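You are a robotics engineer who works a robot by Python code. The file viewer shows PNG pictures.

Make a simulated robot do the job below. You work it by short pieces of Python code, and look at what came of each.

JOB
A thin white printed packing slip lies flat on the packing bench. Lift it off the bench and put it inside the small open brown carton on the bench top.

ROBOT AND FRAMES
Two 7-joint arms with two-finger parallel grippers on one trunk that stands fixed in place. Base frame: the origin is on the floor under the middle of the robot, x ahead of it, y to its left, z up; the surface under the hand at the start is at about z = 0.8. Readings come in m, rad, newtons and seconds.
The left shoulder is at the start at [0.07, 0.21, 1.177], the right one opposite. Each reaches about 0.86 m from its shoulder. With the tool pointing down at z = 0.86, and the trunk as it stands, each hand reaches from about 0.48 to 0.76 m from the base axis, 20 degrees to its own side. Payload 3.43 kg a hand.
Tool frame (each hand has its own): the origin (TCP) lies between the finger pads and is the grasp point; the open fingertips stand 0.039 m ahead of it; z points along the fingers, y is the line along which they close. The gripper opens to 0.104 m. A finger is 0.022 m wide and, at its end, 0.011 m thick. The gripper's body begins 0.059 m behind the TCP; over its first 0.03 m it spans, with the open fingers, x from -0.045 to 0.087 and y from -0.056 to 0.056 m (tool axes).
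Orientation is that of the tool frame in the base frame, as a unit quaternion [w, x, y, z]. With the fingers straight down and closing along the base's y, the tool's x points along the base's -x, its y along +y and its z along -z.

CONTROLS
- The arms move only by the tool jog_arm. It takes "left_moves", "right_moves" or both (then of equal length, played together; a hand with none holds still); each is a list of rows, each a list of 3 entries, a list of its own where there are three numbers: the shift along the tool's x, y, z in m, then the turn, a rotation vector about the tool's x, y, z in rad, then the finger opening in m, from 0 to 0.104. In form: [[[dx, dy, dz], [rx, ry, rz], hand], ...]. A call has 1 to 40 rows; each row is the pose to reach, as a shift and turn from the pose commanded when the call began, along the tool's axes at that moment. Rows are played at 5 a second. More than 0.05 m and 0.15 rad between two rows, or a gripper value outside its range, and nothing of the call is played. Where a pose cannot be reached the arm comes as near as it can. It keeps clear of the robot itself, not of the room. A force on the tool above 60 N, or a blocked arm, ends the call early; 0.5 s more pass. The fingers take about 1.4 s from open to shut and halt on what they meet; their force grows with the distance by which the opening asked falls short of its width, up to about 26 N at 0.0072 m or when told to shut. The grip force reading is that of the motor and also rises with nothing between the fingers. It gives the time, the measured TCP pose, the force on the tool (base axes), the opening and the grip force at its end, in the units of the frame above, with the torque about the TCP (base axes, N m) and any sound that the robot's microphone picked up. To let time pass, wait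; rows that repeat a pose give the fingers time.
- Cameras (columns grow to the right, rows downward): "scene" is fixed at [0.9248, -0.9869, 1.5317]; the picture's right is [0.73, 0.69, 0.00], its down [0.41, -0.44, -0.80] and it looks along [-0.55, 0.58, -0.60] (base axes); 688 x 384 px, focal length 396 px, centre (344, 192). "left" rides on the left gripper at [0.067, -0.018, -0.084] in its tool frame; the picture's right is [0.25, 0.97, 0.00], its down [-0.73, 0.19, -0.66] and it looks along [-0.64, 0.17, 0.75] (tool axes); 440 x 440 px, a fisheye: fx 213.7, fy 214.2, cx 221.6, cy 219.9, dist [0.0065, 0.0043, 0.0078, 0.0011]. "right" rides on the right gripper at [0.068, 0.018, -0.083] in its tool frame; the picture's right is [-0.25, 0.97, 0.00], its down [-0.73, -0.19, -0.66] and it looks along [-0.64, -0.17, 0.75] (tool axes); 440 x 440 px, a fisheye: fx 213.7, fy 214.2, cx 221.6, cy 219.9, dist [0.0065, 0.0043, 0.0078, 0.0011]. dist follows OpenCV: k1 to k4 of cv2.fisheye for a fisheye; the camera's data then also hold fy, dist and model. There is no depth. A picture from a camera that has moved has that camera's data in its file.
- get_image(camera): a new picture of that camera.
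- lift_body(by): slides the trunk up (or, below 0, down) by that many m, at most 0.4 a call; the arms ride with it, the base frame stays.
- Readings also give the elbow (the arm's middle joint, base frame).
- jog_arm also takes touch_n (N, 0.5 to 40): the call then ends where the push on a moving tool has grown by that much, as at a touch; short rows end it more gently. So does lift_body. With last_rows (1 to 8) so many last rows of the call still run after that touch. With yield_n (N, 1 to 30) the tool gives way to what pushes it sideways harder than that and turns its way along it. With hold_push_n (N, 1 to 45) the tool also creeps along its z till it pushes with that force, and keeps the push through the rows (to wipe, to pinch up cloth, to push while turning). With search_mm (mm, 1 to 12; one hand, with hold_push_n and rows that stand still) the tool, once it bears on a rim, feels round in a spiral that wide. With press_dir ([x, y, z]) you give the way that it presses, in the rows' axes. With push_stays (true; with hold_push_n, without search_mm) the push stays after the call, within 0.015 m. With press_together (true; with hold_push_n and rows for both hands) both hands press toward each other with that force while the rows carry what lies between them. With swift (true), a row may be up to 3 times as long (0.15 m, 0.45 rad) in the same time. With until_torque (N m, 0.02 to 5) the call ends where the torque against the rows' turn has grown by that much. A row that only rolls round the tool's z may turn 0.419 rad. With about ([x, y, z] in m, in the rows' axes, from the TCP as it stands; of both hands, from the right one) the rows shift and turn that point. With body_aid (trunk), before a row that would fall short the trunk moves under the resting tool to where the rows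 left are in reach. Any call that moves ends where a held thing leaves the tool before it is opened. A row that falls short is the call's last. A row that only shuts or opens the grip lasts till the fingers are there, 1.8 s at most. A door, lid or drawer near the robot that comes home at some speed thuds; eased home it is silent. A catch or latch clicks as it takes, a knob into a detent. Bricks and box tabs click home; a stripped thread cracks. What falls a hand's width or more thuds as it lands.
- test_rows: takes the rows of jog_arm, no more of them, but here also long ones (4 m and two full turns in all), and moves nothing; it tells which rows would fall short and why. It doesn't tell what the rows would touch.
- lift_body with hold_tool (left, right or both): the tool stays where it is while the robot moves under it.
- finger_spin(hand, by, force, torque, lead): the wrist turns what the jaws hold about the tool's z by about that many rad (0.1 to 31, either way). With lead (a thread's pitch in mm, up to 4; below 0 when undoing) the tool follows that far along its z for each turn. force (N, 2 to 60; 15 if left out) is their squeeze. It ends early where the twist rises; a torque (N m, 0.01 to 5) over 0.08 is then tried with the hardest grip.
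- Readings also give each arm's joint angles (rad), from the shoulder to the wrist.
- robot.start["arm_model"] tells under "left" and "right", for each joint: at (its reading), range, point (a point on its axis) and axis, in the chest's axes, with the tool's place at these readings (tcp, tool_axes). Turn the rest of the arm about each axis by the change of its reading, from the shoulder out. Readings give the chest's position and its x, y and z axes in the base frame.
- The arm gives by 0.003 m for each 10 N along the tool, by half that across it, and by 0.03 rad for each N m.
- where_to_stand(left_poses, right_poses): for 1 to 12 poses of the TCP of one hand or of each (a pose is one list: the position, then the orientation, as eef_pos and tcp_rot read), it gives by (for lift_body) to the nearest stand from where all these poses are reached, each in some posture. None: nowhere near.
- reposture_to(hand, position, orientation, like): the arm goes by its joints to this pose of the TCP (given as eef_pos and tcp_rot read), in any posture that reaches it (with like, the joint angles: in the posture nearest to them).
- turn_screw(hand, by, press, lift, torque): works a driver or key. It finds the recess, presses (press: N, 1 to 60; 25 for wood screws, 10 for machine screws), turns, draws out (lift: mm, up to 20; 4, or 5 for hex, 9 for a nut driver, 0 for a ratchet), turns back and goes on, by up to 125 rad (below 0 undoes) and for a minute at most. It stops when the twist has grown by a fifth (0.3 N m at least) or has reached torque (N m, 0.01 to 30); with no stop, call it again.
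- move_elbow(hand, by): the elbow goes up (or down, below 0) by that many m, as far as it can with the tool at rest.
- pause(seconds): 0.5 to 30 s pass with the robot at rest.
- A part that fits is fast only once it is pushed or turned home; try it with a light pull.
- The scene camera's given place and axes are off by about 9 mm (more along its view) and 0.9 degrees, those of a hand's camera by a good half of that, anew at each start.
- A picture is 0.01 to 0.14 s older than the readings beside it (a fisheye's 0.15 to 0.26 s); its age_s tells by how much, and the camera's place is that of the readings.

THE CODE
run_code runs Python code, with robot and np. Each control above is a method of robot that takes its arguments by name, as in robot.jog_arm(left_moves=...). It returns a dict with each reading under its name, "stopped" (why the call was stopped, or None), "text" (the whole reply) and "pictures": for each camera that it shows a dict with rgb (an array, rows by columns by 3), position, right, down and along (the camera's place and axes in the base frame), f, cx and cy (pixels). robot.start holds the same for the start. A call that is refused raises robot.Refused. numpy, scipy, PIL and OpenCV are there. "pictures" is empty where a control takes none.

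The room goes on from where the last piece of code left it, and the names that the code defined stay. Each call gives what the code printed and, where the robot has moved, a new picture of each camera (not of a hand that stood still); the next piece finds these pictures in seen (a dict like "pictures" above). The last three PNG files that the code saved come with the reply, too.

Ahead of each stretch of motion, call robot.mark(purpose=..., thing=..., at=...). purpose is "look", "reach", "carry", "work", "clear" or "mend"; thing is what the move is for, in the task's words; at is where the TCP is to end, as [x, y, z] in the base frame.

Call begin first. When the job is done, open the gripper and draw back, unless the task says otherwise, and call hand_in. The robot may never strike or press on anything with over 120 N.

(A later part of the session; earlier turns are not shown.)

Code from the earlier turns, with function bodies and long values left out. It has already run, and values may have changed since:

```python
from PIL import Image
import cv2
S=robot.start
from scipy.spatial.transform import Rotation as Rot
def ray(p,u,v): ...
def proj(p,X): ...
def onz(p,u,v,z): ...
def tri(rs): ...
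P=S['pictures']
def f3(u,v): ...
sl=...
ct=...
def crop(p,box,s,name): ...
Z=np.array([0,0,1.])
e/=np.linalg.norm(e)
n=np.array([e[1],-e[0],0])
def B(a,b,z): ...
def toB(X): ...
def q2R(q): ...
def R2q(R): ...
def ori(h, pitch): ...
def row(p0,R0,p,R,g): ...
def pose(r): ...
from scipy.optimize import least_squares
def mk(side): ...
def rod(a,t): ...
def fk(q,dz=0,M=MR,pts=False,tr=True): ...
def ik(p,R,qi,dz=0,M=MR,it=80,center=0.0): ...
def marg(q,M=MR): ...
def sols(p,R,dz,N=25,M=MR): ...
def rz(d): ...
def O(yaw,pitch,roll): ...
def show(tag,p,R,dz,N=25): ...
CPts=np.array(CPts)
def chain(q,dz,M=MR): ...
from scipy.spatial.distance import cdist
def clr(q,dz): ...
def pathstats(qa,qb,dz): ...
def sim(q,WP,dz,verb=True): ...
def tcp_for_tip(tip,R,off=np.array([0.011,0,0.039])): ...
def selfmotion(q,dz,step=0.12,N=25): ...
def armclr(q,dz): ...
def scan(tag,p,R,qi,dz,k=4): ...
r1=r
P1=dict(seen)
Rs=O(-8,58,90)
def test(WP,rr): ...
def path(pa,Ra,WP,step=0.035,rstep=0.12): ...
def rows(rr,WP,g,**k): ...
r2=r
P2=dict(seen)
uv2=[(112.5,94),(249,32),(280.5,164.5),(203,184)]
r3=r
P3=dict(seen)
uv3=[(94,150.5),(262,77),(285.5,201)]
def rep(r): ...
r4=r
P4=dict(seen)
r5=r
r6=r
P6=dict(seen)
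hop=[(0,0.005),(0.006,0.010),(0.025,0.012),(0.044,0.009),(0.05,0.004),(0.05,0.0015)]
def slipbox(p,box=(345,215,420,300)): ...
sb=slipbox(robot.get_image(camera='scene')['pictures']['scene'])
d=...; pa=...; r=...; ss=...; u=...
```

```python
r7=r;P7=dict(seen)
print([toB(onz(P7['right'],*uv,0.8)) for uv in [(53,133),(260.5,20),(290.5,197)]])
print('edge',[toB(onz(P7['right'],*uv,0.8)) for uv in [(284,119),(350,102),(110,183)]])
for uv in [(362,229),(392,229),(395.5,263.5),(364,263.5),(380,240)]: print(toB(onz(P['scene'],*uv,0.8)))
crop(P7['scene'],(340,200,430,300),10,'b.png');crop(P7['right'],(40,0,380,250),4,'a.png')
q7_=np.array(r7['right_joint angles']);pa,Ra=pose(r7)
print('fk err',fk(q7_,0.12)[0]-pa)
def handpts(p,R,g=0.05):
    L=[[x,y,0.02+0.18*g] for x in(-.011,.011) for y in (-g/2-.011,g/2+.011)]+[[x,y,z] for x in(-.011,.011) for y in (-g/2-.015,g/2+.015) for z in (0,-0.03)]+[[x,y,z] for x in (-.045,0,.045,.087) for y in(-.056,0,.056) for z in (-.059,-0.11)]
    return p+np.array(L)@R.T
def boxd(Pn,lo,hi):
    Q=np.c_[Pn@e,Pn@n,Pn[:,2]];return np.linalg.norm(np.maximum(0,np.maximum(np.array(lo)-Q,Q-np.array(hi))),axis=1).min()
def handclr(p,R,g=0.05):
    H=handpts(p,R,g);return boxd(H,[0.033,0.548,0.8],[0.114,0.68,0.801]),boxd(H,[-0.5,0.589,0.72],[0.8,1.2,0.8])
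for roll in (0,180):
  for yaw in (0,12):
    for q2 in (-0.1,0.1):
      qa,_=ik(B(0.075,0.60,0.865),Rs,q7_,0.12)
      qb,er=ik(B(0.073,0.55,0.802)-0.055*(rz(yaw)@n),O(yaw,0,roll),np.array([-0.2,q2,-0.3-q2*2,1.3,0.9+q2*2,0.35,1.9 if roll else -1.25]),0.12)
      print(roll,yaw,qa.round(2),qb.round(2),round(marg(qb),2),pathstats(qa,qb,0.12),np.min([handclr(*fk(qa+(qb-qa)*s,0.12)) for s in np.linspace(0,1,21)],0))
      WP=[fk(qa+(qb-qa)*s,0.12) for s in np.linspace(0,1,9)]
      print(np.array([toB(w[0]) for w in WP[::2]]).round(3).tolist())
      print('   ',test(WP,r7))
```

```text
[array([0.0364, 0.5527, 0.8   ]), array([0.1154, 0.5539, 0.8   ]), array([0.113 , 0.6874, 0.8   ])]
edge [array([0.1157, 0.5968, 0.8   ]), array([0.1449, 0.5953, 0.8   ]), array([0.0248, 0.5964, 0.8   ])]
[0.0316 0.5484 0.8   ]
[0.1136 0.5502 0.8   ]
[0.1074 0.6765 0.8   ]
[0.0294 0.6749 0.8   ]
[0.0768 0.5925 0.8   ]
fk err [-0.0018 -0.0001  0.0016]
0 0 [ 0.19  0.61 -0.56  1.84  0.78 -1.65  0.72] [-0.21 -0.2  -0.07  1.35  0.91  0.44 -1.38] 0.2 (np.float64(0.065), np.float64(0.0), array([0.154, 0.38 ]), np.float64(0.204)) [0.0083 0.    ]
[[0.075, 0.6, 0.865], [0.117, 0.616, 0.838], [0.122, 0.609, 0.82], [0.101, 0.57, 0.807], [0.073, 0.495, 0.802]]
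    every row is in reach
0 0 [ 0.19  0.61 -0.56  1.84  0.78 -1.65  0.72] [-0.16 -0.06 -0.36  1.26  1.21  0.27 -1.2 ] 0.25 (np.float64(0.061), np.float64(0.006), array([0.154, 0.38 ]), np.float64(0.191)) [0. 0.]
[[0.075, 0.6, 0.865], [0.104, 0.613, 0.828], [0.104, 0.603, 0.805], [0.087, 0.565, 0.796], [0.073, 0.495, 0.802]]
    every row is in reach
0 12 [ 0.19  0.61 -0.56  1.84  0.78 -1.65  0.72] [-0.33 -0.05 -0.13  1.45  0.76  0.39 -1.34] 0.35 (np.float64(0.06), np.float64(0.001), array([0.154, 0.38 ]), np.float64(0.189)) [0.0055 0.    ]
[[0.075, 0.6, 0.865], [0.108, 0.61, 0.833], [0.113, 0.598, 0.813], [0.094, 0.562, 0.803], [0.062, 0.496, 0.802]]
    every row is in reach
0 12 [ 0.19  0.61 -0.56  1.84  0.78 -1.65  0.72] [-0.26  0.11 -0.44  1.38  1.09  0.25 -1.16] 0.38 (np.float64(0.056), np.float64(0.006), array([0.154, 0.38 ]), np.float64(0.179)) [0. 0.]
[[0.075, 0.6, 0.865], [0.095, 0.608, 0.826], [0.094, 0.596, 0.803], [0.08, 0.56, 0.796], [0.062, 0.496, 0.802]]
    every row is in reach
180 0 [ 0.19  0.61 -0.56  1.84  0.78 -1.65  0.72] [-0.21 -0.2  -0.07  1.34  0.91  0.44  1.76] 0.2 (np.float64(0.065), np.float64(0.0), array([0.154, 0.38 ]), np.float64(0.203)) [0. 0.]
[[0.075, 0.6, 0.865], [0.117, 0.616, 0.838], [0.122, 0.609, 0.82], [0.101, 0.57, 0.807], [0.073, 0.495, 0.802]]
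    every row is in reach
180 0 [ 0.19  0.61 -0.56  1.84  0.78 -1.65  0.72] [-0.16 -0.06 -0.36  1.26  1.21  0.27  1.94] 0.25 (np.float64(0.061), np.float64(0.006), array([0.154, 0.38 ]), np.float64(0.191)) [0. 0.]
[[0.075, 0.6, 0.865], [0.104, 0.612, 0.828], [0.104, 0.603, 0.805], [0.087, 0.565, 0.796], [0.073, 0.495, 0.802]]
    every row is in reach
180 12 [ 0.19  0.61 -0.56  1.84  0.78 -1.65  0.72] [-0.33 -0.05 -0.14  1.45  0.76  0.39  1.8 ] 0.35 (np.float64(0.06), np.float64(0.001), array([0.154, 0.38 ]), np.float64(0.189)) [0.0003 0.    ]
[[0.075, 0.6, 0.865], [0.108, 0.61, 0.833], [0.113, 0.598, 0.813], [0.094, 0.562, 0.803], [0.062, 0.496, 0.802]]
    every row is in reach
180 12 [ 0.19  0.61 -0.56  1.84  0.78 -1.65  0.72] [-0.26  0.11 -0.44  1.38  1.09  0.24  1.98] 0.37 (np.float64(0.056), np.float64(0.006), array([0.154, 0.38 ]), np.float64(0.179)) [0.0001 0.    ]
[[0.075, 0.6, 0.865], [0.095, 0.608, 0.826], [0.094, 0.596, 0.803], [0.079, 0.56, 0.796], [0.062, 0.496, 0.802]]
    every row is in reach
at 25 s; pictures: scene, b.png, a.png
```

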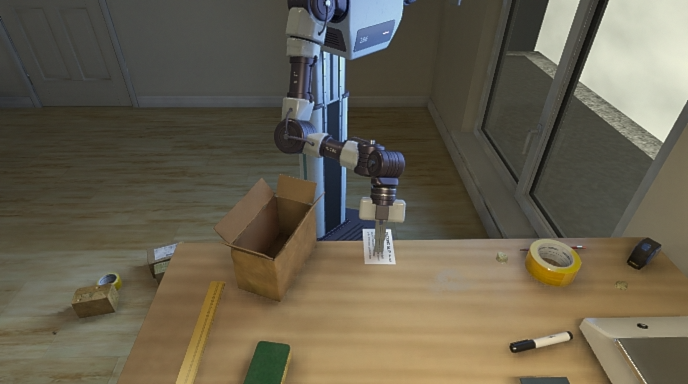

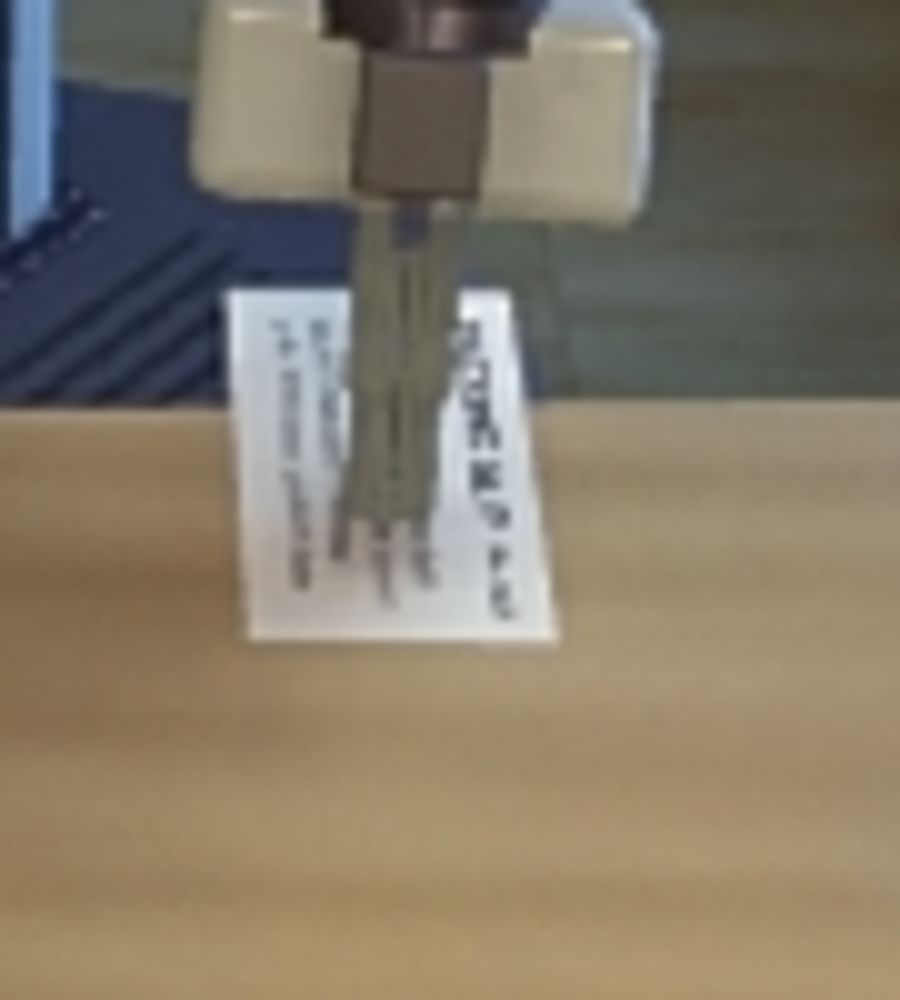

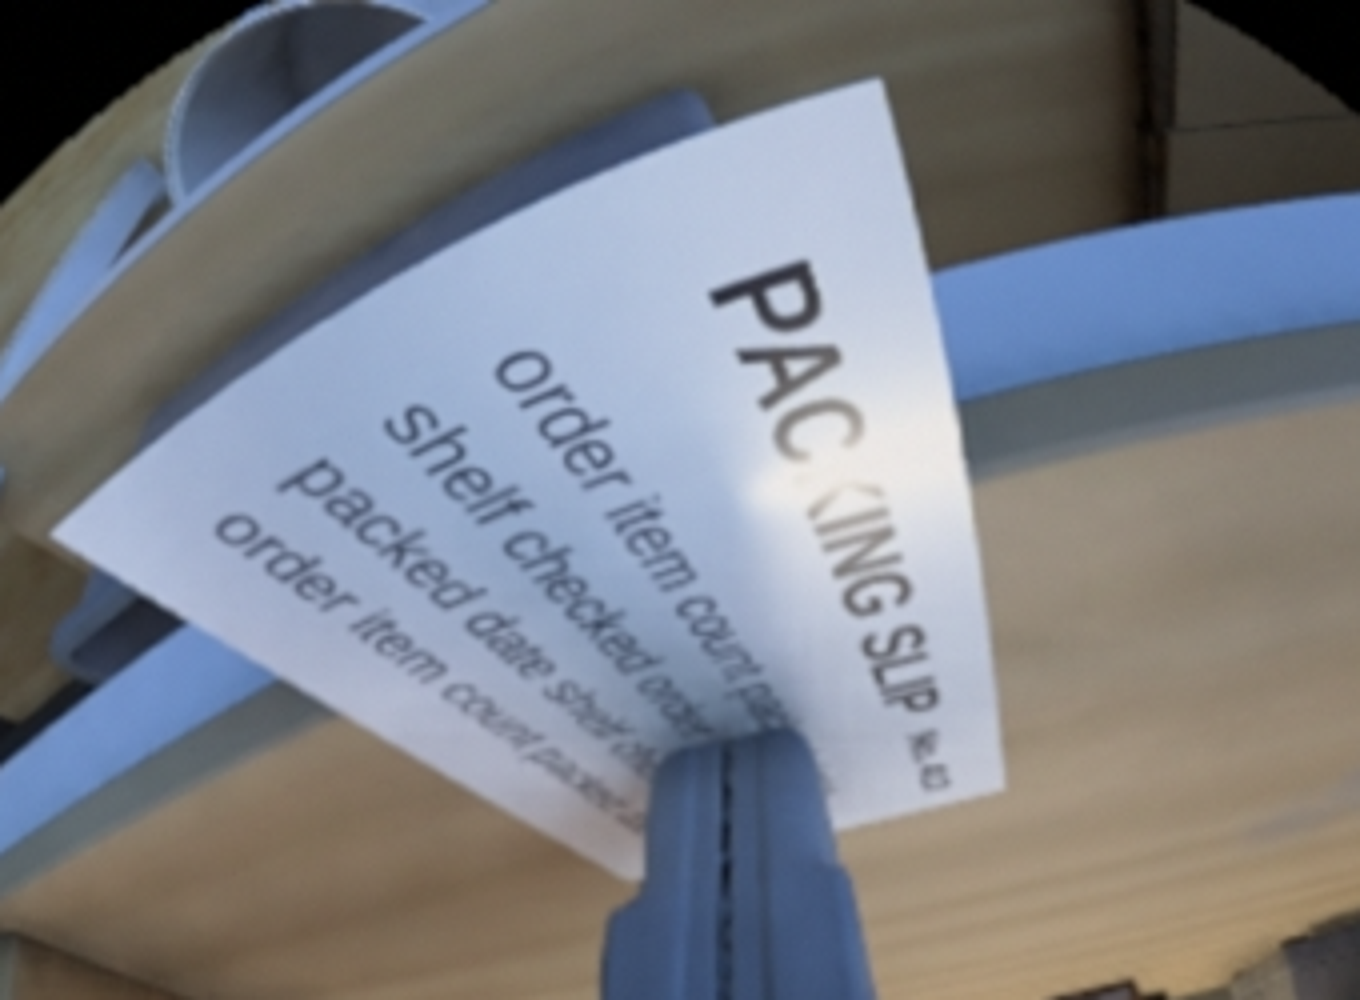

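```python
def handpts(p,R,g=0.05):
    L=[[x,y,z] for x in(-.011,.011) for y in (-g/2-.013,-g/2,g/2,g/2+.013) for z in np.linspace(-0.06,0.02+0.18*g,8)]+[[x,y,z] for x in np.linspace(-.045,.087,8) for y in np.linspace(-.056,.056,7) for z in (-.059,-0.085,-0.11)]
    return p+np.array(L)@R.T
WT=[(B(0.076,0.624,0.845),Rs),(B(0.095,0.618,0.868),O(-6,45,110)),(B(0.102,0.597,0.872),O(-3,27,140)),(B(0.092,0.548,0.862),O(0,11,168)),(B(0.078,0.50,0.832),O(0,2,179)),(B(0.074,0.502,0.803),O(0,0,180))]
L=path(pa,Ra,WT,step=0.025);print(len(L))
gs=np.clip(np.linspace(-0.03,0.06,len(L)),0.002,0.04);gs[gs<0.013]=0.002
for (p,R),g in zip(L,gs): print(toB(p),round(g,3),np.round(handclr(p,R,g),3))
RW=[row(pa,Rs,p,R,g) for (p,R),g in zip(L,gs)]
print(robot.test_rows(right_moves=RW)['text'])
print(test(WT+[(B(0.074,0.565,0.802),O(0,0,180))],r7))
sim(q7_,[(str(i),)+w for i,w in enumerate(WT+[(B(0.074,0.565,0.802),O(0,0,180))])],0.12)
print(Rot.from_matrix(Rs.T@Ra).as_rotvec())
```

```text
23
[0.0754 0.6242 0.8347] 0.002 [0.011 0.012]
[0.0762 0.6239 0.8465] 0.002 [0.022 0.023]
[0.0783 0.6234 0.8563] 0.002 [0.032 0.033]
[0.082  0.6225 0.8631] 0.002 [0.038 0.039]
[0.0869 0.6212 0.8667] 0.002 [0.041 0.042]
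[0.0922 0.6193 0.8678] 0.002 [0.042 0.043]
[0.0968 0.6168 0.8681] 0.002 [0.042 0.043]
[0.1    0.6137 0.8687] 0.002 [0.042 0.043]
[0.1018 0.61   0.8695] 0.002 [0.043 0.044]
[0.1026 0.6059 0.8704] 0.002 [0.044 0.045]
[0.1025 0.6015 0.8713] 0.002 [0.045 0.046]
[0.102 0.597 0.872] 0.015 [0.04  0.041]
[0.1014 0.5924 0.8724] 0.019 [0.039 0.04 ]
[0.1005 0.5865 0.872 ] 0.023 [0.037 0.038]
[0.0989 0.5783 0.8704] 0.027 [0.034 0.035]
[0.0964 0.5669 0.8675] 0.031 [0.03  0.032]
[0.0929 0.5516 0.8631] 0.035 [0.025 0.032]
[0.0883 0.533  0.857 ] 0.04 [0.018 0.039]
[0.0836 0.5155 0.8489] 0.04 [0.015 0.051]
[0.0797 0.5035 0.8386] 0.04 [0.019 0.06 ]
[0.077  0.4989 0.8265] 0.04 [0.023 0.064]
[0.0752 0.4997 0.814 ] 0.04 [0.022 0.062]
[0.074 0.502 0.803] 0.04 [0.025 0.06 ]
right hand would fall short: row 15, 16, 17, 18, 19, 20, 21, 22, 23 (row 15: joint 3, 7 at its end (1 is at the shoulder); short by 0.011 m and 0.14 rad; another posture of the arm reaches the last pose; with body_aid the robot looks for a place from which the rows are in reach)
every row is in reach
   0 [ 0.17  0.49 -0.39  1.72  0.7  -1.53  0.63] err 0.0000 clr 0.160 marg 0.47 elbow [ 0.15 -0.37  0.99]
   1 [ 0.47  0.75 -1.16  1.75  1.04 -1.57  1.25] err 0.0001 clr 0.119 marg 0.43 elbow [ 0.21 -0.43  1.05]
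   2 [ 1.17  0.59 -2.53  1.72  1.24 -1.82  2.5 ] err 0.0001 clr 0.119 marg 0.03 elbow [ 0.34 -0.39  1.15]
   3 [ 1.31  0.24 -2.57  1.84  0.85 -2.01  3.  ] err 0.2174 clr 0.157 marg 0.00 elbow [ 0.4  -0.28  1.18]
   4 [ 1.06 -0.4  -2.57  2.08 -0.04 -2.01  3.  ] err 0.7120 clr 0.323 marg 0.00 elbow [ 0.34 -0.06  1.12]
   5 [ 1.15 -0.4  -2.57  2.    0.22 -2.01  3.  ] err 0.6802 clr 0.428 marg 0.00 elbow [ 0.35 -0.06  1.14]
   6 [ 1.16 -0.4  -2.57  2.04  0.07 -2.01  3.  ] err 0.7234 clr 0.430 marg 0.00 elbow [ 0.35 -0.06  1.14]
[-0.0027 -0.0007 -0.0012]
at 25 s; pictures: scene
```

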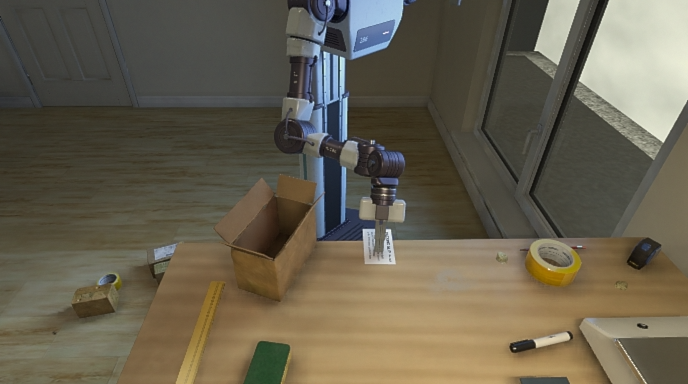

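```python
def ypr(R):
    z=R[:,2];yaw=np.degrees(np.arctan2(z@e,z@n));pit=np.degrees(np.arcsin(-z[2]));M=O(yaw,pit,0).T@R;return np.round([yaw,pit,np.degrees(np.arctan2(M[1,0],M[0,0]))],0)
def simL(q,L,dz):
    Q=[];em=0
    for p,R in L:
        q,er=ik(p,R,q,dz);Q.append(q);em=max(em,er)
    return np.array(Q),em
for roll in (180,0):
    qb,_=ik(B(0.074,0.502,0.803),O(0,0,roll),np.array([-0.19,-0.14,-0.2,1.3,1.05,0.37,1.85 if roll else -1.29]),0.12)
    for s in np.linspace(0,1,7):
        p,R=fk(q7_+(qb-q7_)*s,0.12);print(toB(p),ypr(R))
    ss=[0.1,0.3,0.5,0.7,0.88,1]
    Rl=[fk(q7_+(qb-q7_)*s,0.12)[1] for s in ss];Rl[-1]=O(0,0,roll)
    pl=[B(0.085,0.632,0.838),B(0.108,0.632,0.848),B(0.115,0.605,0.852),B(0.103,0.555,0.850),B(0.083,0.505,0.83),B(0.074,0.502,0.803)]
    WT=[(pa+0.006*Z,Rs)]+list(zip(pl,Rl))
    L=path(pa,Rs,WT,step=0.025)
    gs=np.clip(np.linspace(-0.09,0.05,len(L)),0.002,0.04);gs[gs<0.013]=0.002
    Q,em=simL(q7_,L,0.12)
    for (p,R),g,q in zip(L,gs,Q): print('  ',toB(p).round(3),ypr(R),round(g,3),np.round(handclr(p,R,g),3),q.round(2))
    RW=[row(pa,Rs,p,R,g) for (p,R),g in zip(L,gs)]
    print(roll,em,robot.test_rows(right_moves=RW)['text'])
    globals()['RW%d'%roll]=RW
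```

```text
[0.0739 0.6232 0.8253] [-8. 58. 90.]
[0.0913 0.6255 0.8047] [  2.  49. 114.]
[0.0987 0.6203 0.7915] [  5.  40. 132.]
[0.0974 0.6063 0.7851] [  4.  30. 147.]
[0.0902 0.5822 0.7851] [  3.  20. 159.]
[0.0811 0.5473 0.7912] [  1.  10. 170.]
[0.074  0.502  0.8031] [  -0.   -0. -180.]
   [0.076 0.625 0.833] [-8. 58. 90.] 0.002 [0.009 0.01 ] [ 0.15  0.46 -0.36  1.68  0.69 -1.49  0.62]
   [0.078 0.627 0.839] [-6. 57. 94.] 0.002 [0.014 0.015] [ 0.15  0.46 -0.37  1.7   0.71 -1.47  0.64]
   [0.082 0.63  0.839] [ -3.  54. 101.] 0.002 [0.013 0.014] [ 0.14  0.45 -0.36  1.7   0.74 -1.4   0.68]
   [0.088 0.634 0.838] [  0.  51. 109.] 0.002 [0.012 0.013] [ 0.13  0.42 -0.36  1.69  0.78 -1.32  0.73]
   [0.094 0.636 0.839] [  2.  49. 115.] 0.002 [0.012 0.013] [ 0.13  0.4  -0.36  1.68  0.82 -1.25  0.78]
   [0.1   0.636 0.842] [  3.  46. 121.] 0.002 [0.015 0.016] [ 0.13  0.38 -0.38  1.68  0.87 -1.19  0.82]
   [0.105 0.634 0.846] [  4.  43. 126.] 0.002 [0.019 0.02 ] [ 0.13  0.37 -0.4   1.68  0.93 -1.13  0.85]
   [0.11  0.63  0.849] [  4.  40. 131.] 0.002 [0.022 0.023] [ 0.12  0.34 -0.42  1.68  1.   -1.06  0.89]
   [0.113 0.623 0.851] [  5.  37. 137.] 0.002 [0.024 0.025] [ 0.1   0.31 -0.43  1.68  1.05 -0.97  0.94]
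   [0.115 0.615 0.852] [  5.  33. 142.] 0.002 [0.025 0.026] [ 0.08  0.28 -0.44  1.68  1.1  -0.87  1.  ]
   [0.115 0.604 0.852] [  4.  29. 147.] 0.002 [0.026 0.027] [ 0.05  0.25 -0.46  1.68  1.14 -0.76  1.07]
   [0.113 0.591 0.852] [  4.  26. 152.] 0.002 [0.027 0.028] [ 0.02  0.22 -0.47  1.68  1.17 -0.65  1.15]
   [0.109 0.576 0.852] [  3.  22. 157.] 0.002 [0.028 0.029] [-0.02  0.19 -0.49  1.68  1.21 -0.53  1.23]
   [0.104 0.557 0.85 ] [  3.  18. 161.] 0.002 [0.027 0.033] [-0.06  0.16 -0.51  1.67  1.24 -0.41  1.31]
   [0.097 0.537 0.847] [  2.  15. 165.] 0.013 [0.019 0.041] [-0.1   0.13 -0.53  1.64  1.28 -0.29  1.41]
   [0.09  0.519 0.841] [  1.  11. 169.] 0.021 [0.015 0.053] [-0.13  0.11 -0.55  1.6   1.3  -0.18  1.52]
   [0.084 0.507 0.832] [  1.   8. 172.] 0.028 [0.02  0.061] [-0.15  0.08 -0.55  1.52  1.32 -0.07  1.65]
   [0.08  0.502 0.822] [  0.   5. 175.] 0.035 [0.021 0.062] [-0.15  0.06 -0.54  1.43  1.32  0.02  1.78]
   [0.076 0.501 0.812] [  0.   2. 178.] 0.04 [0.022 0.061] [-0.13  0.04 -0.52  1.32  1.33  0.09  1.9 ]
   [0.074 0.502 0.803] [ -0.  -0. 180.] 0.04 [0.025 0.06 ] [-0.11  0.01 -0.49  1.21  1.33  0.16  2.01]
180 0.00018763515477935805 every row is in reach
[0.0739 0.6232 0.8253] [-8. 58. 90.]
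[0.0913 0.6254 0.8047] [ 2. 49. 84.]
[0.0987 0.6203 0.7915] [ 5. 40. 72.]
[0.0973 0.6063 0.7851] [ 4. 30. 57.]
[0.0902 0.5822 0.7851] [ 3. 20. 39.]
[0.0811 0.5473 0.7912] [ 1. 10. 20.]
[0.074  0.502  0.8031] [-0. -0.  0.]
   [0.076 0.625 0.833] [-8. 58. 90.] 0.002 [0.009 0.01 ] [ 0.15  0.46 -0.36  1.68  0.68 -1.48  0.62]
   [0.078 0.627 0.838] [-6. 56. 89.] 0.002 [0.014 0.015] [ 0.15  0.47 -0.37  1.7   0.67 -1.47  0.6 ]
   [0.083 0.631 0.838] [-2. 54. 88.] 0.002 [0.014 0.015] [ 0.14  0.48 -0.37  1.7   0.64 -1.4   0.57]
   [0.089 0.634 0.838] [ 1. 51. 86.] 0.002 [0.014 0.015] [ 0.13  0.49 -0.39  1.7   0.61 -1.34  0.54]
   [0.095 0.636 0.84 ] [ 3. 48. 83.] 0.002 [0.015 0.016] [ 0.13  0.53 -0.46  1.7   0.62 -1.29  0.53]
   [0.101 0.635 0.843] [ 4. 45. 80.] 0.002 [0.018 0.019] [ 0.16  0.58 -0.58  1.7   0.67 -1.27  0.52]
   [0.107 0.633 0.847] [ 4. 42. 76.] 0.002 [0.022 0.023] [ 0.22  0.63 -0.75  1.7   0.78 -1.26  0.5 ]
   [0.111 0.629 0.85 ] [ 4. 39. 71.] 0.002 [0.025 0.025] [ 0.31  0.68 -0.96  1.69  0.94 -1.27  0.44]
   [0.114 0.622 0.851] [ 4. 36. 67.] 0.002 [0.027 0.027] [ 0.41  0.7  -1.2   1.67  1.15 -1.27  0.33]
   [0.115 0.613 0.852] [ 4. 32. 61.] 0.002 [0.027 0.027] [ 0.5   0.68 -1.42  1.63  1.41 -1.27  0.15]
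   [0.115 0.603 0.852] [ 4. 29. 56.] 0.002 [0.027 0.027] [ 0.29  0.54 -1.07  1.62  1.47 -1.04 -0.25]
   [0.113 0.591 0.852] [ 4. 26. 50.] 0.002 [0.027 0.028] [ 0.19  0.45 -0.93  1.63  1.47 -0.87 -0.45]
   [0.11  0.578 0.852] [ 3. 22. 44.] 0.002 [0.027 0.028] [ 0.12  0.38 -0.85  1.63  1.47 -0.73 -0.61]
   [0.106 0.563 0.851] [ 3. 19. 39.] 0.002 [0.026 0.03 ] [ 0.07  0.33 -0.8   1.63  1.47 -0.61 -0.73]
   [0.101 0.548 0.849] [ 2. 16. 33.] 0.002 [0.025 0.037] [ 0.02  0.28 -0.77  1.61  1.47 -0.49 -0.83]
   [0.095 0.533 0.845] [ 2. 14. 28.] 0.002 [0.022 0.047] [-0.02  0.24 -0.75  1.59  1.47 -0.38 -0.91]
   [0.09 0.52 0.84] [ 1. 11. 23.] 0.002 [0.022 0.056] [-0.06  0.2  -0.74  1.56  1.47 -0.29 -0.96]
   [0.086 0.51  0.835] [ 1.  9. 18.] 0.018 [0.02 0.06] [-0.08  0.17 -0.73  1.51  1.47 -0.21 -1.01]
   [0.082 0.504 0.828] [ 1.  6. 13.] 0.025 [0.023 0.064] [-0.09  0.15 -0.72  1.44  1.47 -0.14 -1.04]
   [0.079 0.501 0.821] [0. 4. 9.] 0.031 [0.023 0.064] [-0.09  0.13 -0.71  1.37  1.47 -0.09 -1.05]
   [0.077 0.501 0.814] [0. 3. 6.] 0.037 [0.022 0.062] [-0.08  0.11 -0.69  1.3   1.47 -0.04 -1.06]
   [0.075 0.501 0.808] [-0.  1.  3.] 0.04 [0.023 0.061] [-0.07  0.09 -0.68  1.22  1.47 -0.   -1.06]
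   [0.074 0.502 0.803] [-0. -0.  0.] 0.04 [0.025 0.06 ] [-0.06  0.08 -0.67  1.16  1.47  0.03 -1.06]
0 0.00019009068059070916 every row is in reach
at 25 s; pictures: scene
```

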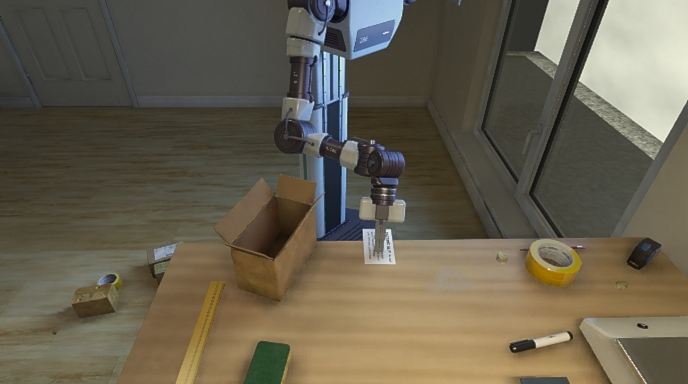

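```python
robot.mark(purpose="reach",thing="packing slip",at=B(0.074,0.502,0.802).tolist())
r=robot.jog_arm(right_moves=RW180);rep(r);print(ypr(pose(r)[1]))
```

```text
stopped None t 30.5 tcpB [0.0743 0.5025 0.8007] tipB [0.0854 0.5225 0.8006] 
F [-0.5, -0.5, 0.3] M [0.01, 0.01, 0.01] grip 0.0401 0.1 
q [-0.159, -0.047, -0.353, 1.264, 1.201, 0.265, 1.934] elbow [0.0414, -0.1818, 0.9427] chest [0.0028, -0.0015, 1.2963]
{"right joints allow a turn about the tool's z of": [1.047, -5.061]}
[  0.   0. 180.]
at 31 s; pictures: scene, right
```

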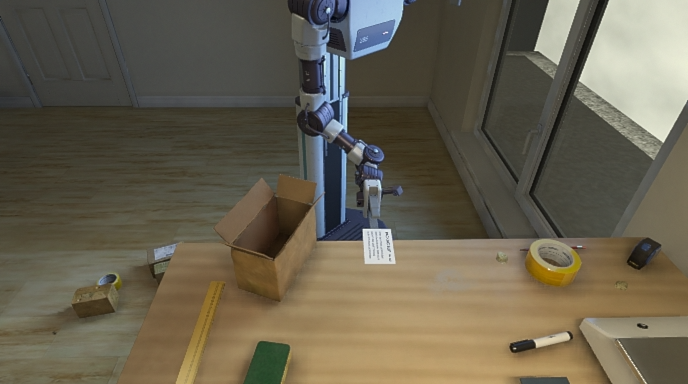

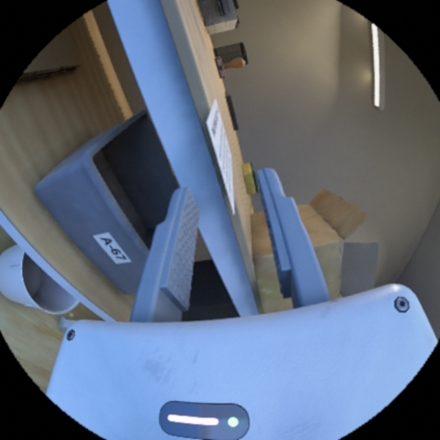

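```python
r8=r;P8=dict(seen);pa,Ra=pose(r8)
crop(P8['right'],(150,70,320,260),6,'a.png')
def onn(p,u,v,nn):
    o,d=ray(p,u,v);return o+d*(nn-o@n)/(d@n)
for uv,uv7 in [((206,122),(260.5,20)),((233,213),(53,133))]:
    X,er=tri([ray(P8['right'],*uv),ray(P7['right'],*uv7)]);print(toB(onn(P8['right'],*uv,0.551)),toB(X),er)
for uv in [(221,186),(221,250)]:
    o,d=ray(P8['right'],*uv);o=Ra.T@(o-pa);d=Ra.T@d;print(o+d*(0.011-o[0])/d[0])
print(Ra, Rot.from_matrix(O(0,0,180).T@Ra).as_rotvec())
# small bundle adjustment of the hand camera's mount from all views of the slip
obs=[(S,P,[f3(*x) for x in sl['right']],0),(r1,P1,[(138.5,26),None,(233,64.5),(186,81.5)],0),(r2,P2,uv2,0),(r3,P3,uv3+[None],0),(r4,P4,[(80,154),(263,71),(287.5,206),None],0),(r7,P7,[(52.5,133),(260,19),(290.5,197),None],1),(r8,P8,[(233,213),(206,122),None,None],1)]
def corr(p,x):
    C=np.c_[p['right'],p['down'],p['along']];C2=C@Rot.from_rotvec(x[:3]).as_matrix()
    return dict(p,position=p['position']+C@x[3:6],right=C2[:,0],down=C2[:,1],along=C2[:,2])
def corners(a,b,t,w,l,z): return [B(a,b,z)+rz(t)@(e*i*w/2+n*j*l/2) for i,j in((-1,-1),(1,-1),(1,1),(-1,1))]
def resid(x):
    out=[x[:3]/0.01,x[3:6]/0.004]
    for rr,PP_,uvs,k in obs:
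        cm=corr(PP_['right'],x)
        for X,uv in zip(corners(*x[6+3*k:9+3*k],*x[12:15]),uvs):
            if uv is not None: out.append(proj(cm,X)-uv)
    cm=corr(P8['right'],x)
    for o,uv in [([0.011,0.052,0.039],(303.5,153)),([0.011,-0.052,0.039],(148,189)),([-0.011,-0.052,0.039],(160.5,210.5)),([-0.011,0.052,0.039],(304,181)),([0.011,0,x[15]],(221,185))]:
        out.append((proj(cm,pa+Ra@np.array(o))-uv)/1.5)
    return np.concatenate(out)
sol=least_squares(resid,np.r_[np.zeros(6),0.062,0.84,0,0.074,0.614,0,0.076,0.127,0.8,0.02],x_scale=np.r_[np.ones(8)*.01,1,.01,.01,1,np.ones(4)*.01]);XC=sol.x;print(XC,np.sqrt(np.mean(sol.fun**2)))
print('edge',[toB(onz(corr(P7['right'],XC),*uv,XC[14])) for uv in [(284,119),(350,102),(110,170),(283,113)]])
```

```text
[0.1096 0.551  0.8016] [0.1122 0.5518 0.8024] [0.0028, 0.0028]
[0.0343 0.551  0.8018] [0.0352 0.552  0.8008] [0.0016, 0.0016]
[0.011  0.0046 0.0081]
[ 0.011   0.0046 -0.0344]
[[ 0.7084  0.0058  0.7058]
 [ 0.7058  0.0009 -0.7084]
 [-0.0047  1.     -0.0035]] [ 0.0035  0.0053 -0.0047]
[ 0.0007 -0.01    0.0084 -0.0028 -0.0036  0.0021  0.0583  0.843  -2.1627
  0.0734  0.6151 -1.5103  0.0753  0.1273  0.7986  0.0174] 0.837322842078657
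edge [array([0.1123, 0.5933, 0.7986]), array([0.1401, 0.5923, 0.7986]), array([0.0359, 0.5831, 0.7986]), array([0.1124, 0.5898, 0.7986])]
at 31 s; pictures: a.png
```

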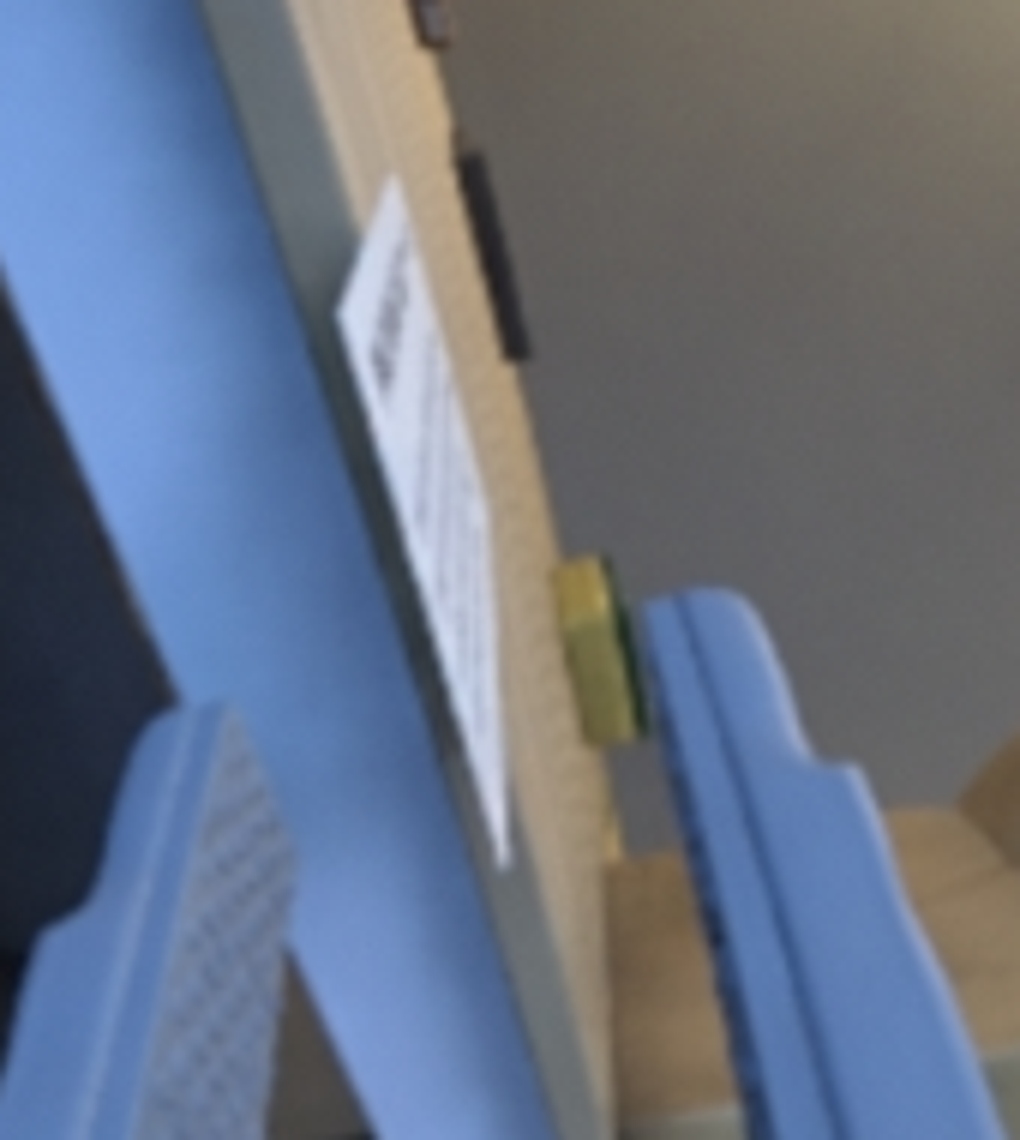

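```python
Rp=O(0,0,180)
pg=B(0.073,0.563,0.7997)
robot.mark(purpose="reach",thing="packing slip",at=pg.tolist())
RW=[[(Rp.T@((pg-pa)*s)).tolist(),[0,0,0],g] for s,g in [(0.15,0.04),(0.4,0.036),(0.65,0.031),(0.85,0.026),(0.96,0.02),(1,0.014),(1,0.0)]]
print(robot.test_rows(right_moves=RW)['text'])
r=robot.jog_arm(right_moves=RW);rep(r)
```

```text
every row is in reach
stopped None t 32.7 tcpB [0.072  0.5638 0.8001] tipB [0.0831 0.5837 0.8001] 
F [-0.2, 0.7, 4.8] M [-0.07, -0.1, 0.01] grip 0.0003 20.1 
q [-0.059, 0.007, -0.279, 1.173, 1.117, 0.227, 1.97] elbow [0.0793, -0.2058, 0.9403] chest [0.0025, -0.0014, 1.2963]
{"right joints allow a turn about the tool's z of": [1.222, -5.061]}
at 33 s; pictures: scene, right
```

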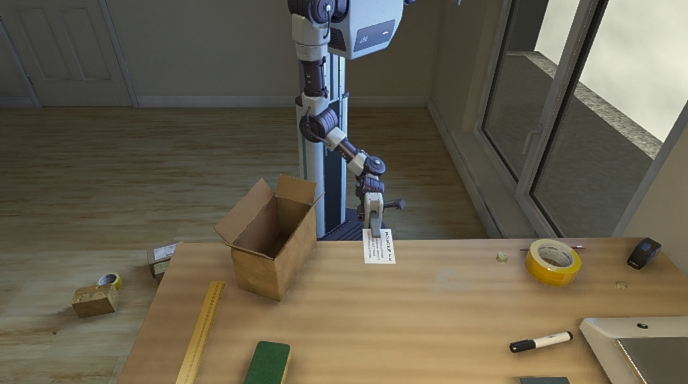

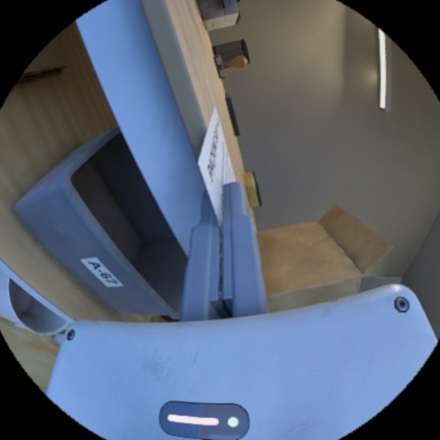

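```python
r9=r;P9=dict(seen);pa,Ra=pose(r9)
robot.mark(purpose="carry",thing="packing slip",at=(pa+0.14*Z).tolist())
r=robot.lift_body(by=0.14);rep(r)
```

```text
stopped None t 35.0 tcpB [0.0729 0.5638 0.9365] tipB [0.084  0.5838 0.9363] 
F [0.1, 0.0, 0.5] M [0.02, 0.03, 0.02] grip 0.0 20.8 
q [-0.061, 0.01, -0.291, 1.173, 1.124, 0.215, 1.974] elbow [0.0782, -0.2084, 1.0811] chest [0.0035, -0.0008, 1.4363]
{}
at 35 s; pictures: scene, right, left
```

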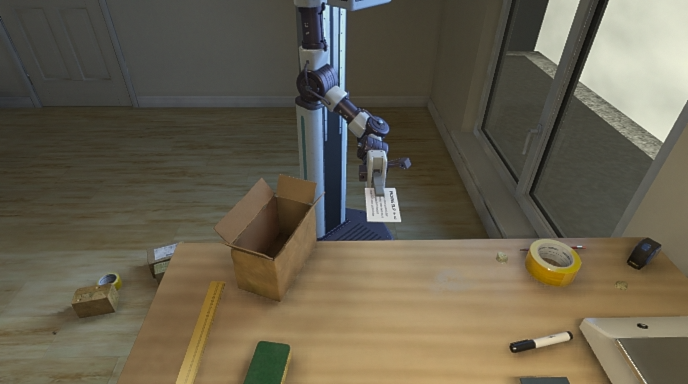

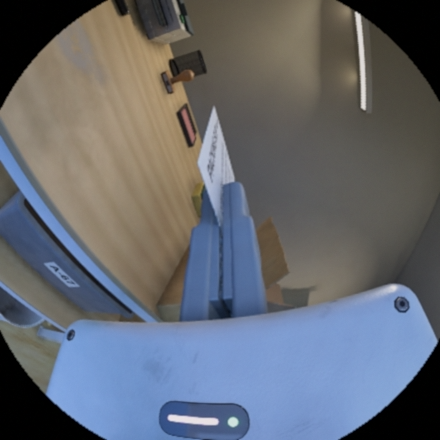

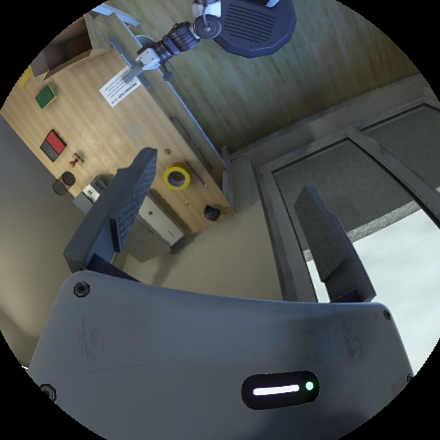

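```python
r10=r;P10=dict(seen);pa,Ra=pose(r10);q10=np.array(r10['right_joint angles'])
# scene camera correction from the slip's known corners + carton corners seen by both cameras
def box(x):
    h=rz(x[2])@n;w=np.cross(Z,h);C=np.array([x[0],x[1],x[5]])
    return [C+w*i*x[3]/2+h*j*x[4]/2 for i,j in((-1,-1),(1,-1),(1,1),(-1,1))]
def res2(x):
    cs=corr(P['scene'],x);cr=corr(P['right'],XC);out=[x[:3]/0.012,x[3:6]/0.008]
    for X,uv in zip(corners(*XC[6:9],*XC[12:15]),sl['scene']): out.append(proj(cs,X)-f3(*uv))
    for X,uv in zip(corners(*XC[9:12],*XC[12:15]),[(362,228.5),(390.5,228.5),(395.5,263.5),(364,263.5)]): out.append(proj(cs,X)-uv)
    K=box(x[6:])
    for i in range(4): out+= [proj(cs,K[i])-f3(*ct['scene'][i]),proj(cr,K[i])-f3(*ct['right'][i])]
    for i,uv in [(2,(838,903)),(3,(715,864))]: out.append(proj(cs,np.r_[K[i][:2],0.798])-f3(*uv))
    return np.concatenate(out)
s2=least_squares(res2,np.r_[np.zeros(6),0.351,-0.602,-22,0.1,0.19,0.934],x_scale=np.r_[np.ones(8)*.01,1,.01,.01,.01]);XS=s2.x;print(XS,np.sqrt(np.mean(s2.fun**2)))
cc=np.r_[XS[6:8],0];cy=XS[8];c=rz(cy)@n
# slip in the hand
Kc=[pose(r9)[1].T@(X-pose(r9)[0]) for X in corners(*XC[9:12],*XC[12:15])];print(np.array(Kc))
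print([proj(corr(P10['scene'],XS),pa+Ra@k) for k in Kc],[proj(corr(P10['right'],XC),pa+Ra@(k*[1,0,1])) for k in Kc])
dz=0.26
SL=np.array([[x,0,z] for x in np.linspace(-.038,.038,5) for z in np.linspace(-.012,.115,8)])
Rin=O(cy,70,180);pin=cc+0.008*c+0.934*Z
pov=cc+0.0*c+1.085*Z;Rov=O(cy,60,180)
for WC in ([(B(0.06,0.60,1.01),O(-2,8,180)),(B(0.0,0.65,1.08),O(-8,24,180)),(B(-0.09,0.675,1.115),O(-15,42,180)),(pov+0.022*Z+0.012*e,O(cy+1,54,180)),(pov,Rov)],):
    L=path(pa,Ra,WC,step=0.035);L2=path(pov,Rov,[(pin,Rin)],step=0.03)
    Q,em=simL(q10,L+L2,dz)
    for (p,R),q in zip(L+L2,Q): print(toB(p).round(3),ypr(R),q.round(2),'slip %.3f arm %.3f'%(cdist(p+SL@R.T,CPts).min(),armclr(q,dz)))
    print(em,robot.test_rows(right_moves=[row(pa,Ra,p,R,0) for p,R in L+L2])['text'])
```

```text
[  0.004    0.0101  -0.0022  -0.0059   0.0098   0.0109   0.3508  -0.6026
 -22.6417   0.1      0.1914   0.927 ] 0.6569101590337464
[[-0.0346 -0.0015 -0.0134]
 [ 0.0407 -0.0014 -0.0112]
 [ 0.0369 -0.0016  0.1161]
 [-0.0384 -0.0018  0.1139]]
[array([364.7753, 187.3528]), array([394.8916, 187.6586]), array([400.6913, 221.4602]), array([367.1385, 221.1407])] [array([242.9607, 278.6696]), array([198.7037, 154.2379]), array([213.7313, 102.8925]), array([234.3859, 173.8734])]
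[0.072 0.57  0.951] [ -0.   2. 180.] [-0.06  0.04 -0.3   1.26  1.11  0.13  1.92] slip 0.100 arm 0.221
[0.07  0.579 0.969] [ -1.   3. 180.] [-0.08  0.07 -0.31  1.38  1.11  0.03  1.84] slip 0.094 arm 0.213
[0.066 0.589 0.99 ] [ -1.   6. 180.] [-0.09  0.1  -0.3   1.5   1.1  -0.08  1.76] slip 0.090 arm 0.204
[0.059 0.602 1.013] [  -2.    8. -180.] [-0.09  0.13 -0.28  1.63  1.1  -0.2   1.68] slip 0.088 arm 0.197
[0.046 0.616 1.035] [  -4.   12. -180.] [-0.08  0.16 -0.24  1.74  1.11 -0.36  1.58] slip 0.088 arm 0.192
[0.029 0.631 1.056] [  -5.   17. -180.] [-0.06  0.18 -0.18  1.85  1.14 -0.53  1.47] slip 0.092 arm 0.190
[0.007 0.646 1.075] [  -7.   22. -180.] [-0.01  0.2  -0.1   1.93  1.19 -0.71  1.34] slip 0.084 arm 0.193
[-0.018  0.659  1.091] [ -9.  28. 180.] [ 0.04  0.22 -0.01  1.98  1.28 -0.89  1.16] slip 0.072 arm 0.201
[-0.046  0.668  1.104] [-11.  34. 180.] [ 0.13  0.23  0.09  2.01  1.44 -1.04  0.9 ] slip 0.062 arm 0.212
[-0.076  0.674  1.112] [-14.  40. 180.] [ 0.33  0.05  0.45  2.02  1.47 -1.06  0.45] slip 0.060 arm 0.224
[-0.109  0.676  1.117] [ -17.   45. -180.] [ 0.6  -0.05  0.83  2.01  1.47 -1.    0.02] slip 0.058 arm 0.235
[-0.138  0.676  1.117] [ -19.   49. -180.] [ 0.8  -0.03  1.07  1.98  1.47 -0.93 -0.23] slip 0.051 arm 0.242
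[-0.158  0.675  1.109] [ -21.   53. -180.] [ 0.9   0.02  1.21  1.93  1.47 -0.87 -0.35] slip 0.047 arm 0.243
[-0.168  0.675  1.097] [ -22.   57. -180.] [ 0.95  0.06  1.28  1.87  1.47 -0.83 -0.4 ] slip 0.044 arm 0.237
[-0.173  0.675  1.085] [-23.  60. 180.] [ 0.97  0.09  1.33  1.82  1.47 -0.81 -0.41] slip 0.044 arm 0.231
[-0.173  0.676  1.072] [-23.  61. 180.] [ 0.95  0.09  1.34  1.78  1.44 -0.82 -0.36] slip 0.039 arm 0.220
[-0.174  0.677  1.054] [-23.  62. 180.] [ 0.92  0.09  1.36  1.73  1.39 -0.83 -0.3 ] slip 0.021 arm 0.205
[-0.174  0.678  1.033] [-23.  63. 180.] [ 0.89  0.09  1.38  1.67  1.33 -0.84 -0.21] slip 0.011 arm 0.187
[-0.175  0.679  1.01 ] [-23.  65. 180.] [ 0.87  0.09  1.41  1.6   1.26 -0.84 -0.13] slip 0.012 arm 0.169
[-0.175  0.68   0.986] [-23.  67. 180.] [ 0.85  0.1   1.43  1.52  1.19 -0.83 -0.05] slip 0.011 arm 0.151
[-0.176  0.681  0.965] [-23.  68. 180.] [ 0.83  0.11  1.46  1.45  1.12 -0.82  0.02] slip 0.013 arm 0.136
[-0.176  0.682  0.947] [-23.  69. 180.] [ 0.81  0.12  1.49  1.38  1.07 -0.81  0.08] slip 0.013 arm 0.124
[-0.176  0.683  0.934] [-23.  70. 180.] [ 0.81  0.13  1.51  1.33  1.03 -0.79  0.12] slip 0.013 arm 0.117
0.0001963302012661973 every row is in reach
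at 35 s; pictures: scene
```

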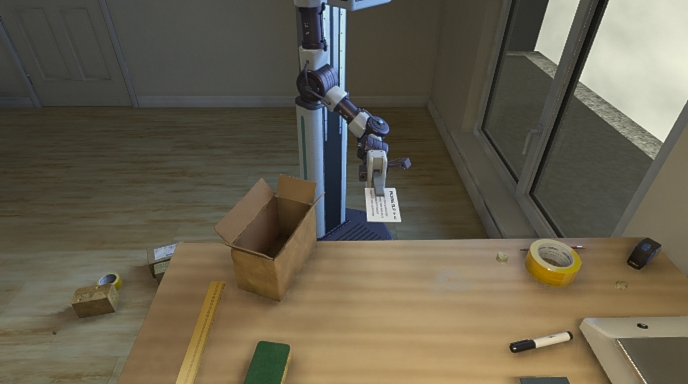

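```python
L=path(pa,Ra,WC,step=0.028,rstep=0.1)
RW=[row(pa,Ra,p,R,0) for p,R in L]
tt=robot.test_rows(right_moves=RW+[row(pa,Ra,p,R,0) for p,R in L2])['text'];print(tt)
assert tt.startswith('every')
robot.mark(purpose="carry",thing="packing slip",at=pov.tolist())
r=robot.jog_arm(right_moves=RW);rep(r);print(ypr(pose(r)[1]),toB(pov))
```

```text
every row is in reach
stopped None t 39.8 tcpB [-0.1744  0.6731  1.0858] tipB [-0.168   0.6866  1.0686] 
F [0.1, 0.3, -0.6] M [0.04, 0.0, 0.01] grip 0.0 20.3 
q [1.014, 0.087, 1.382, 1.861, 1.454, -0.794, -0.489] elbow [0.371, -0.2703, 1.2576] chest [0.0043, -0.0024, 1.4368]
{"right joints allow a turn about the tool's z of": [4.014, -2.443]}
[ -22.   60. -179.] [-0.1732  0.6754  1.085 ]
at 40 s; pictures: scene, right
```

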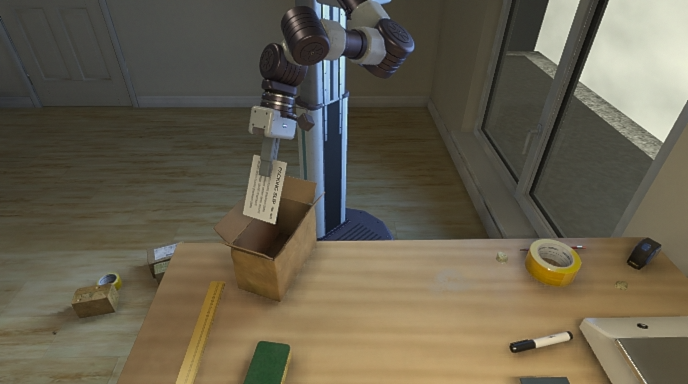

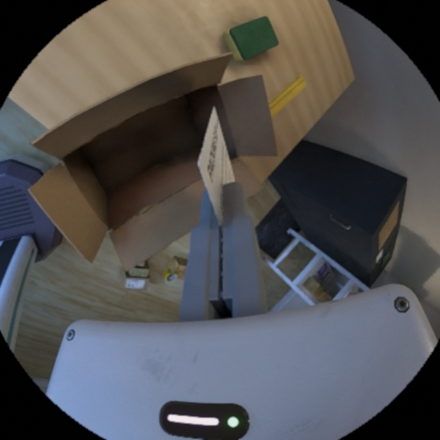

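```python
r11=r;P11=dict(seen);pa,Ra=pose(r11)
def overlay(p,x,pts,box_,s,name):
    im=np.array(Image.fromarray(p['rgb']).crop(box_).resize(((box_[2]-box_[0])*s,(box_[3]-box_[1])*s),Image.BICUBIC))
    im=(255*(im/255.)**0.7).astype(np.uint8)
    for X in pts:
        u=(proj(corr(p,x),X)+.5-box_[:2])*s;cv2.circle(im,(int(u[0]),int(u[1])),4,(255,0,0),1)
    Image.fromarray(im).save(name)
K=box(XS[6:]);SK=[pa+Ra@(k*[1,0,1]) for k in Kc]
overlay(P11['right'],XC,K+SK+[np.r_[k[:2],0.802] for k in K],(20,40,300,280),4,'a.png');overlay(P11['scene'],XS,K+SK,(200,90,340,310),5,'b.png')
w=np.cross(Z,c)
def toC(X): return np.array([(X-cc)@w,(X-cc)@c,X[2]])
for uv,i in [((109,229),0),((62,160),1),((218,84),2),((238,156),3),((92,262),4),((28,190),5),((32,144),6)]:
    X,er=tri([ray(corr(P11['right'],XC),*uv),ray(corr(P['scene'],XS),*f3(*ct['scene'][i])),ray(corr(P['right'],XC),*f3(*ct['right'][i]))]);print(toC(X),er)
print([toC(k) for k in SK]);print([toC(pin+Rin@(k*[1,0,1])) for k in Kc])
print('cam',toC(pin+Rin@np.array([0.068,0.018,-0.083])),toC(pin+Rin@np.array([0.087,0.0,-0.059])))
```

```text
[-0.0504 -0.0951  0.9284] [0.0023, 0.0013, 0.001]
[ 0.0488 -0.096   0.9269] [0.0028, 0.0021, 0.0009]
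[0.0489 0.0951 0.927 ] [0.0018, 0.0022, 0.0004]
[-0.0493  0.0942  0.9293] [0.0012, 0.0016, 0.0027]
[-0.0477 -0.1193  0.9769] [0.0021, 0.0013, 0.0008]
[ 0.0483 -0.122   0.9753] [0.0022, 0.0011, 0.0017]
[ 0.0788 -0.0978  0.9707] [0.0027, 0.001, 0.0021]
[array([-0.0366, -0.0084,  1.0972]), array([ 0.0387, -0.0073,  1.0957]), array([0.0355, 0.0565, 0.9855]), array([-0.0397,  0.0553,  0.987 ])]
[array([-0.0346,  0.0034,  0.9466]), array([0.0407, 0.0042, 0.9445]), array([0.0369, 0.0477, 0.8249]), array([-0.0384,  0.0469,  0.827 ])]
cam [ 0.068  -0.0035  1.0182] [ 0.087  -0.0122  0.9894]
at 40 s; pictures: a.png, b.png
```

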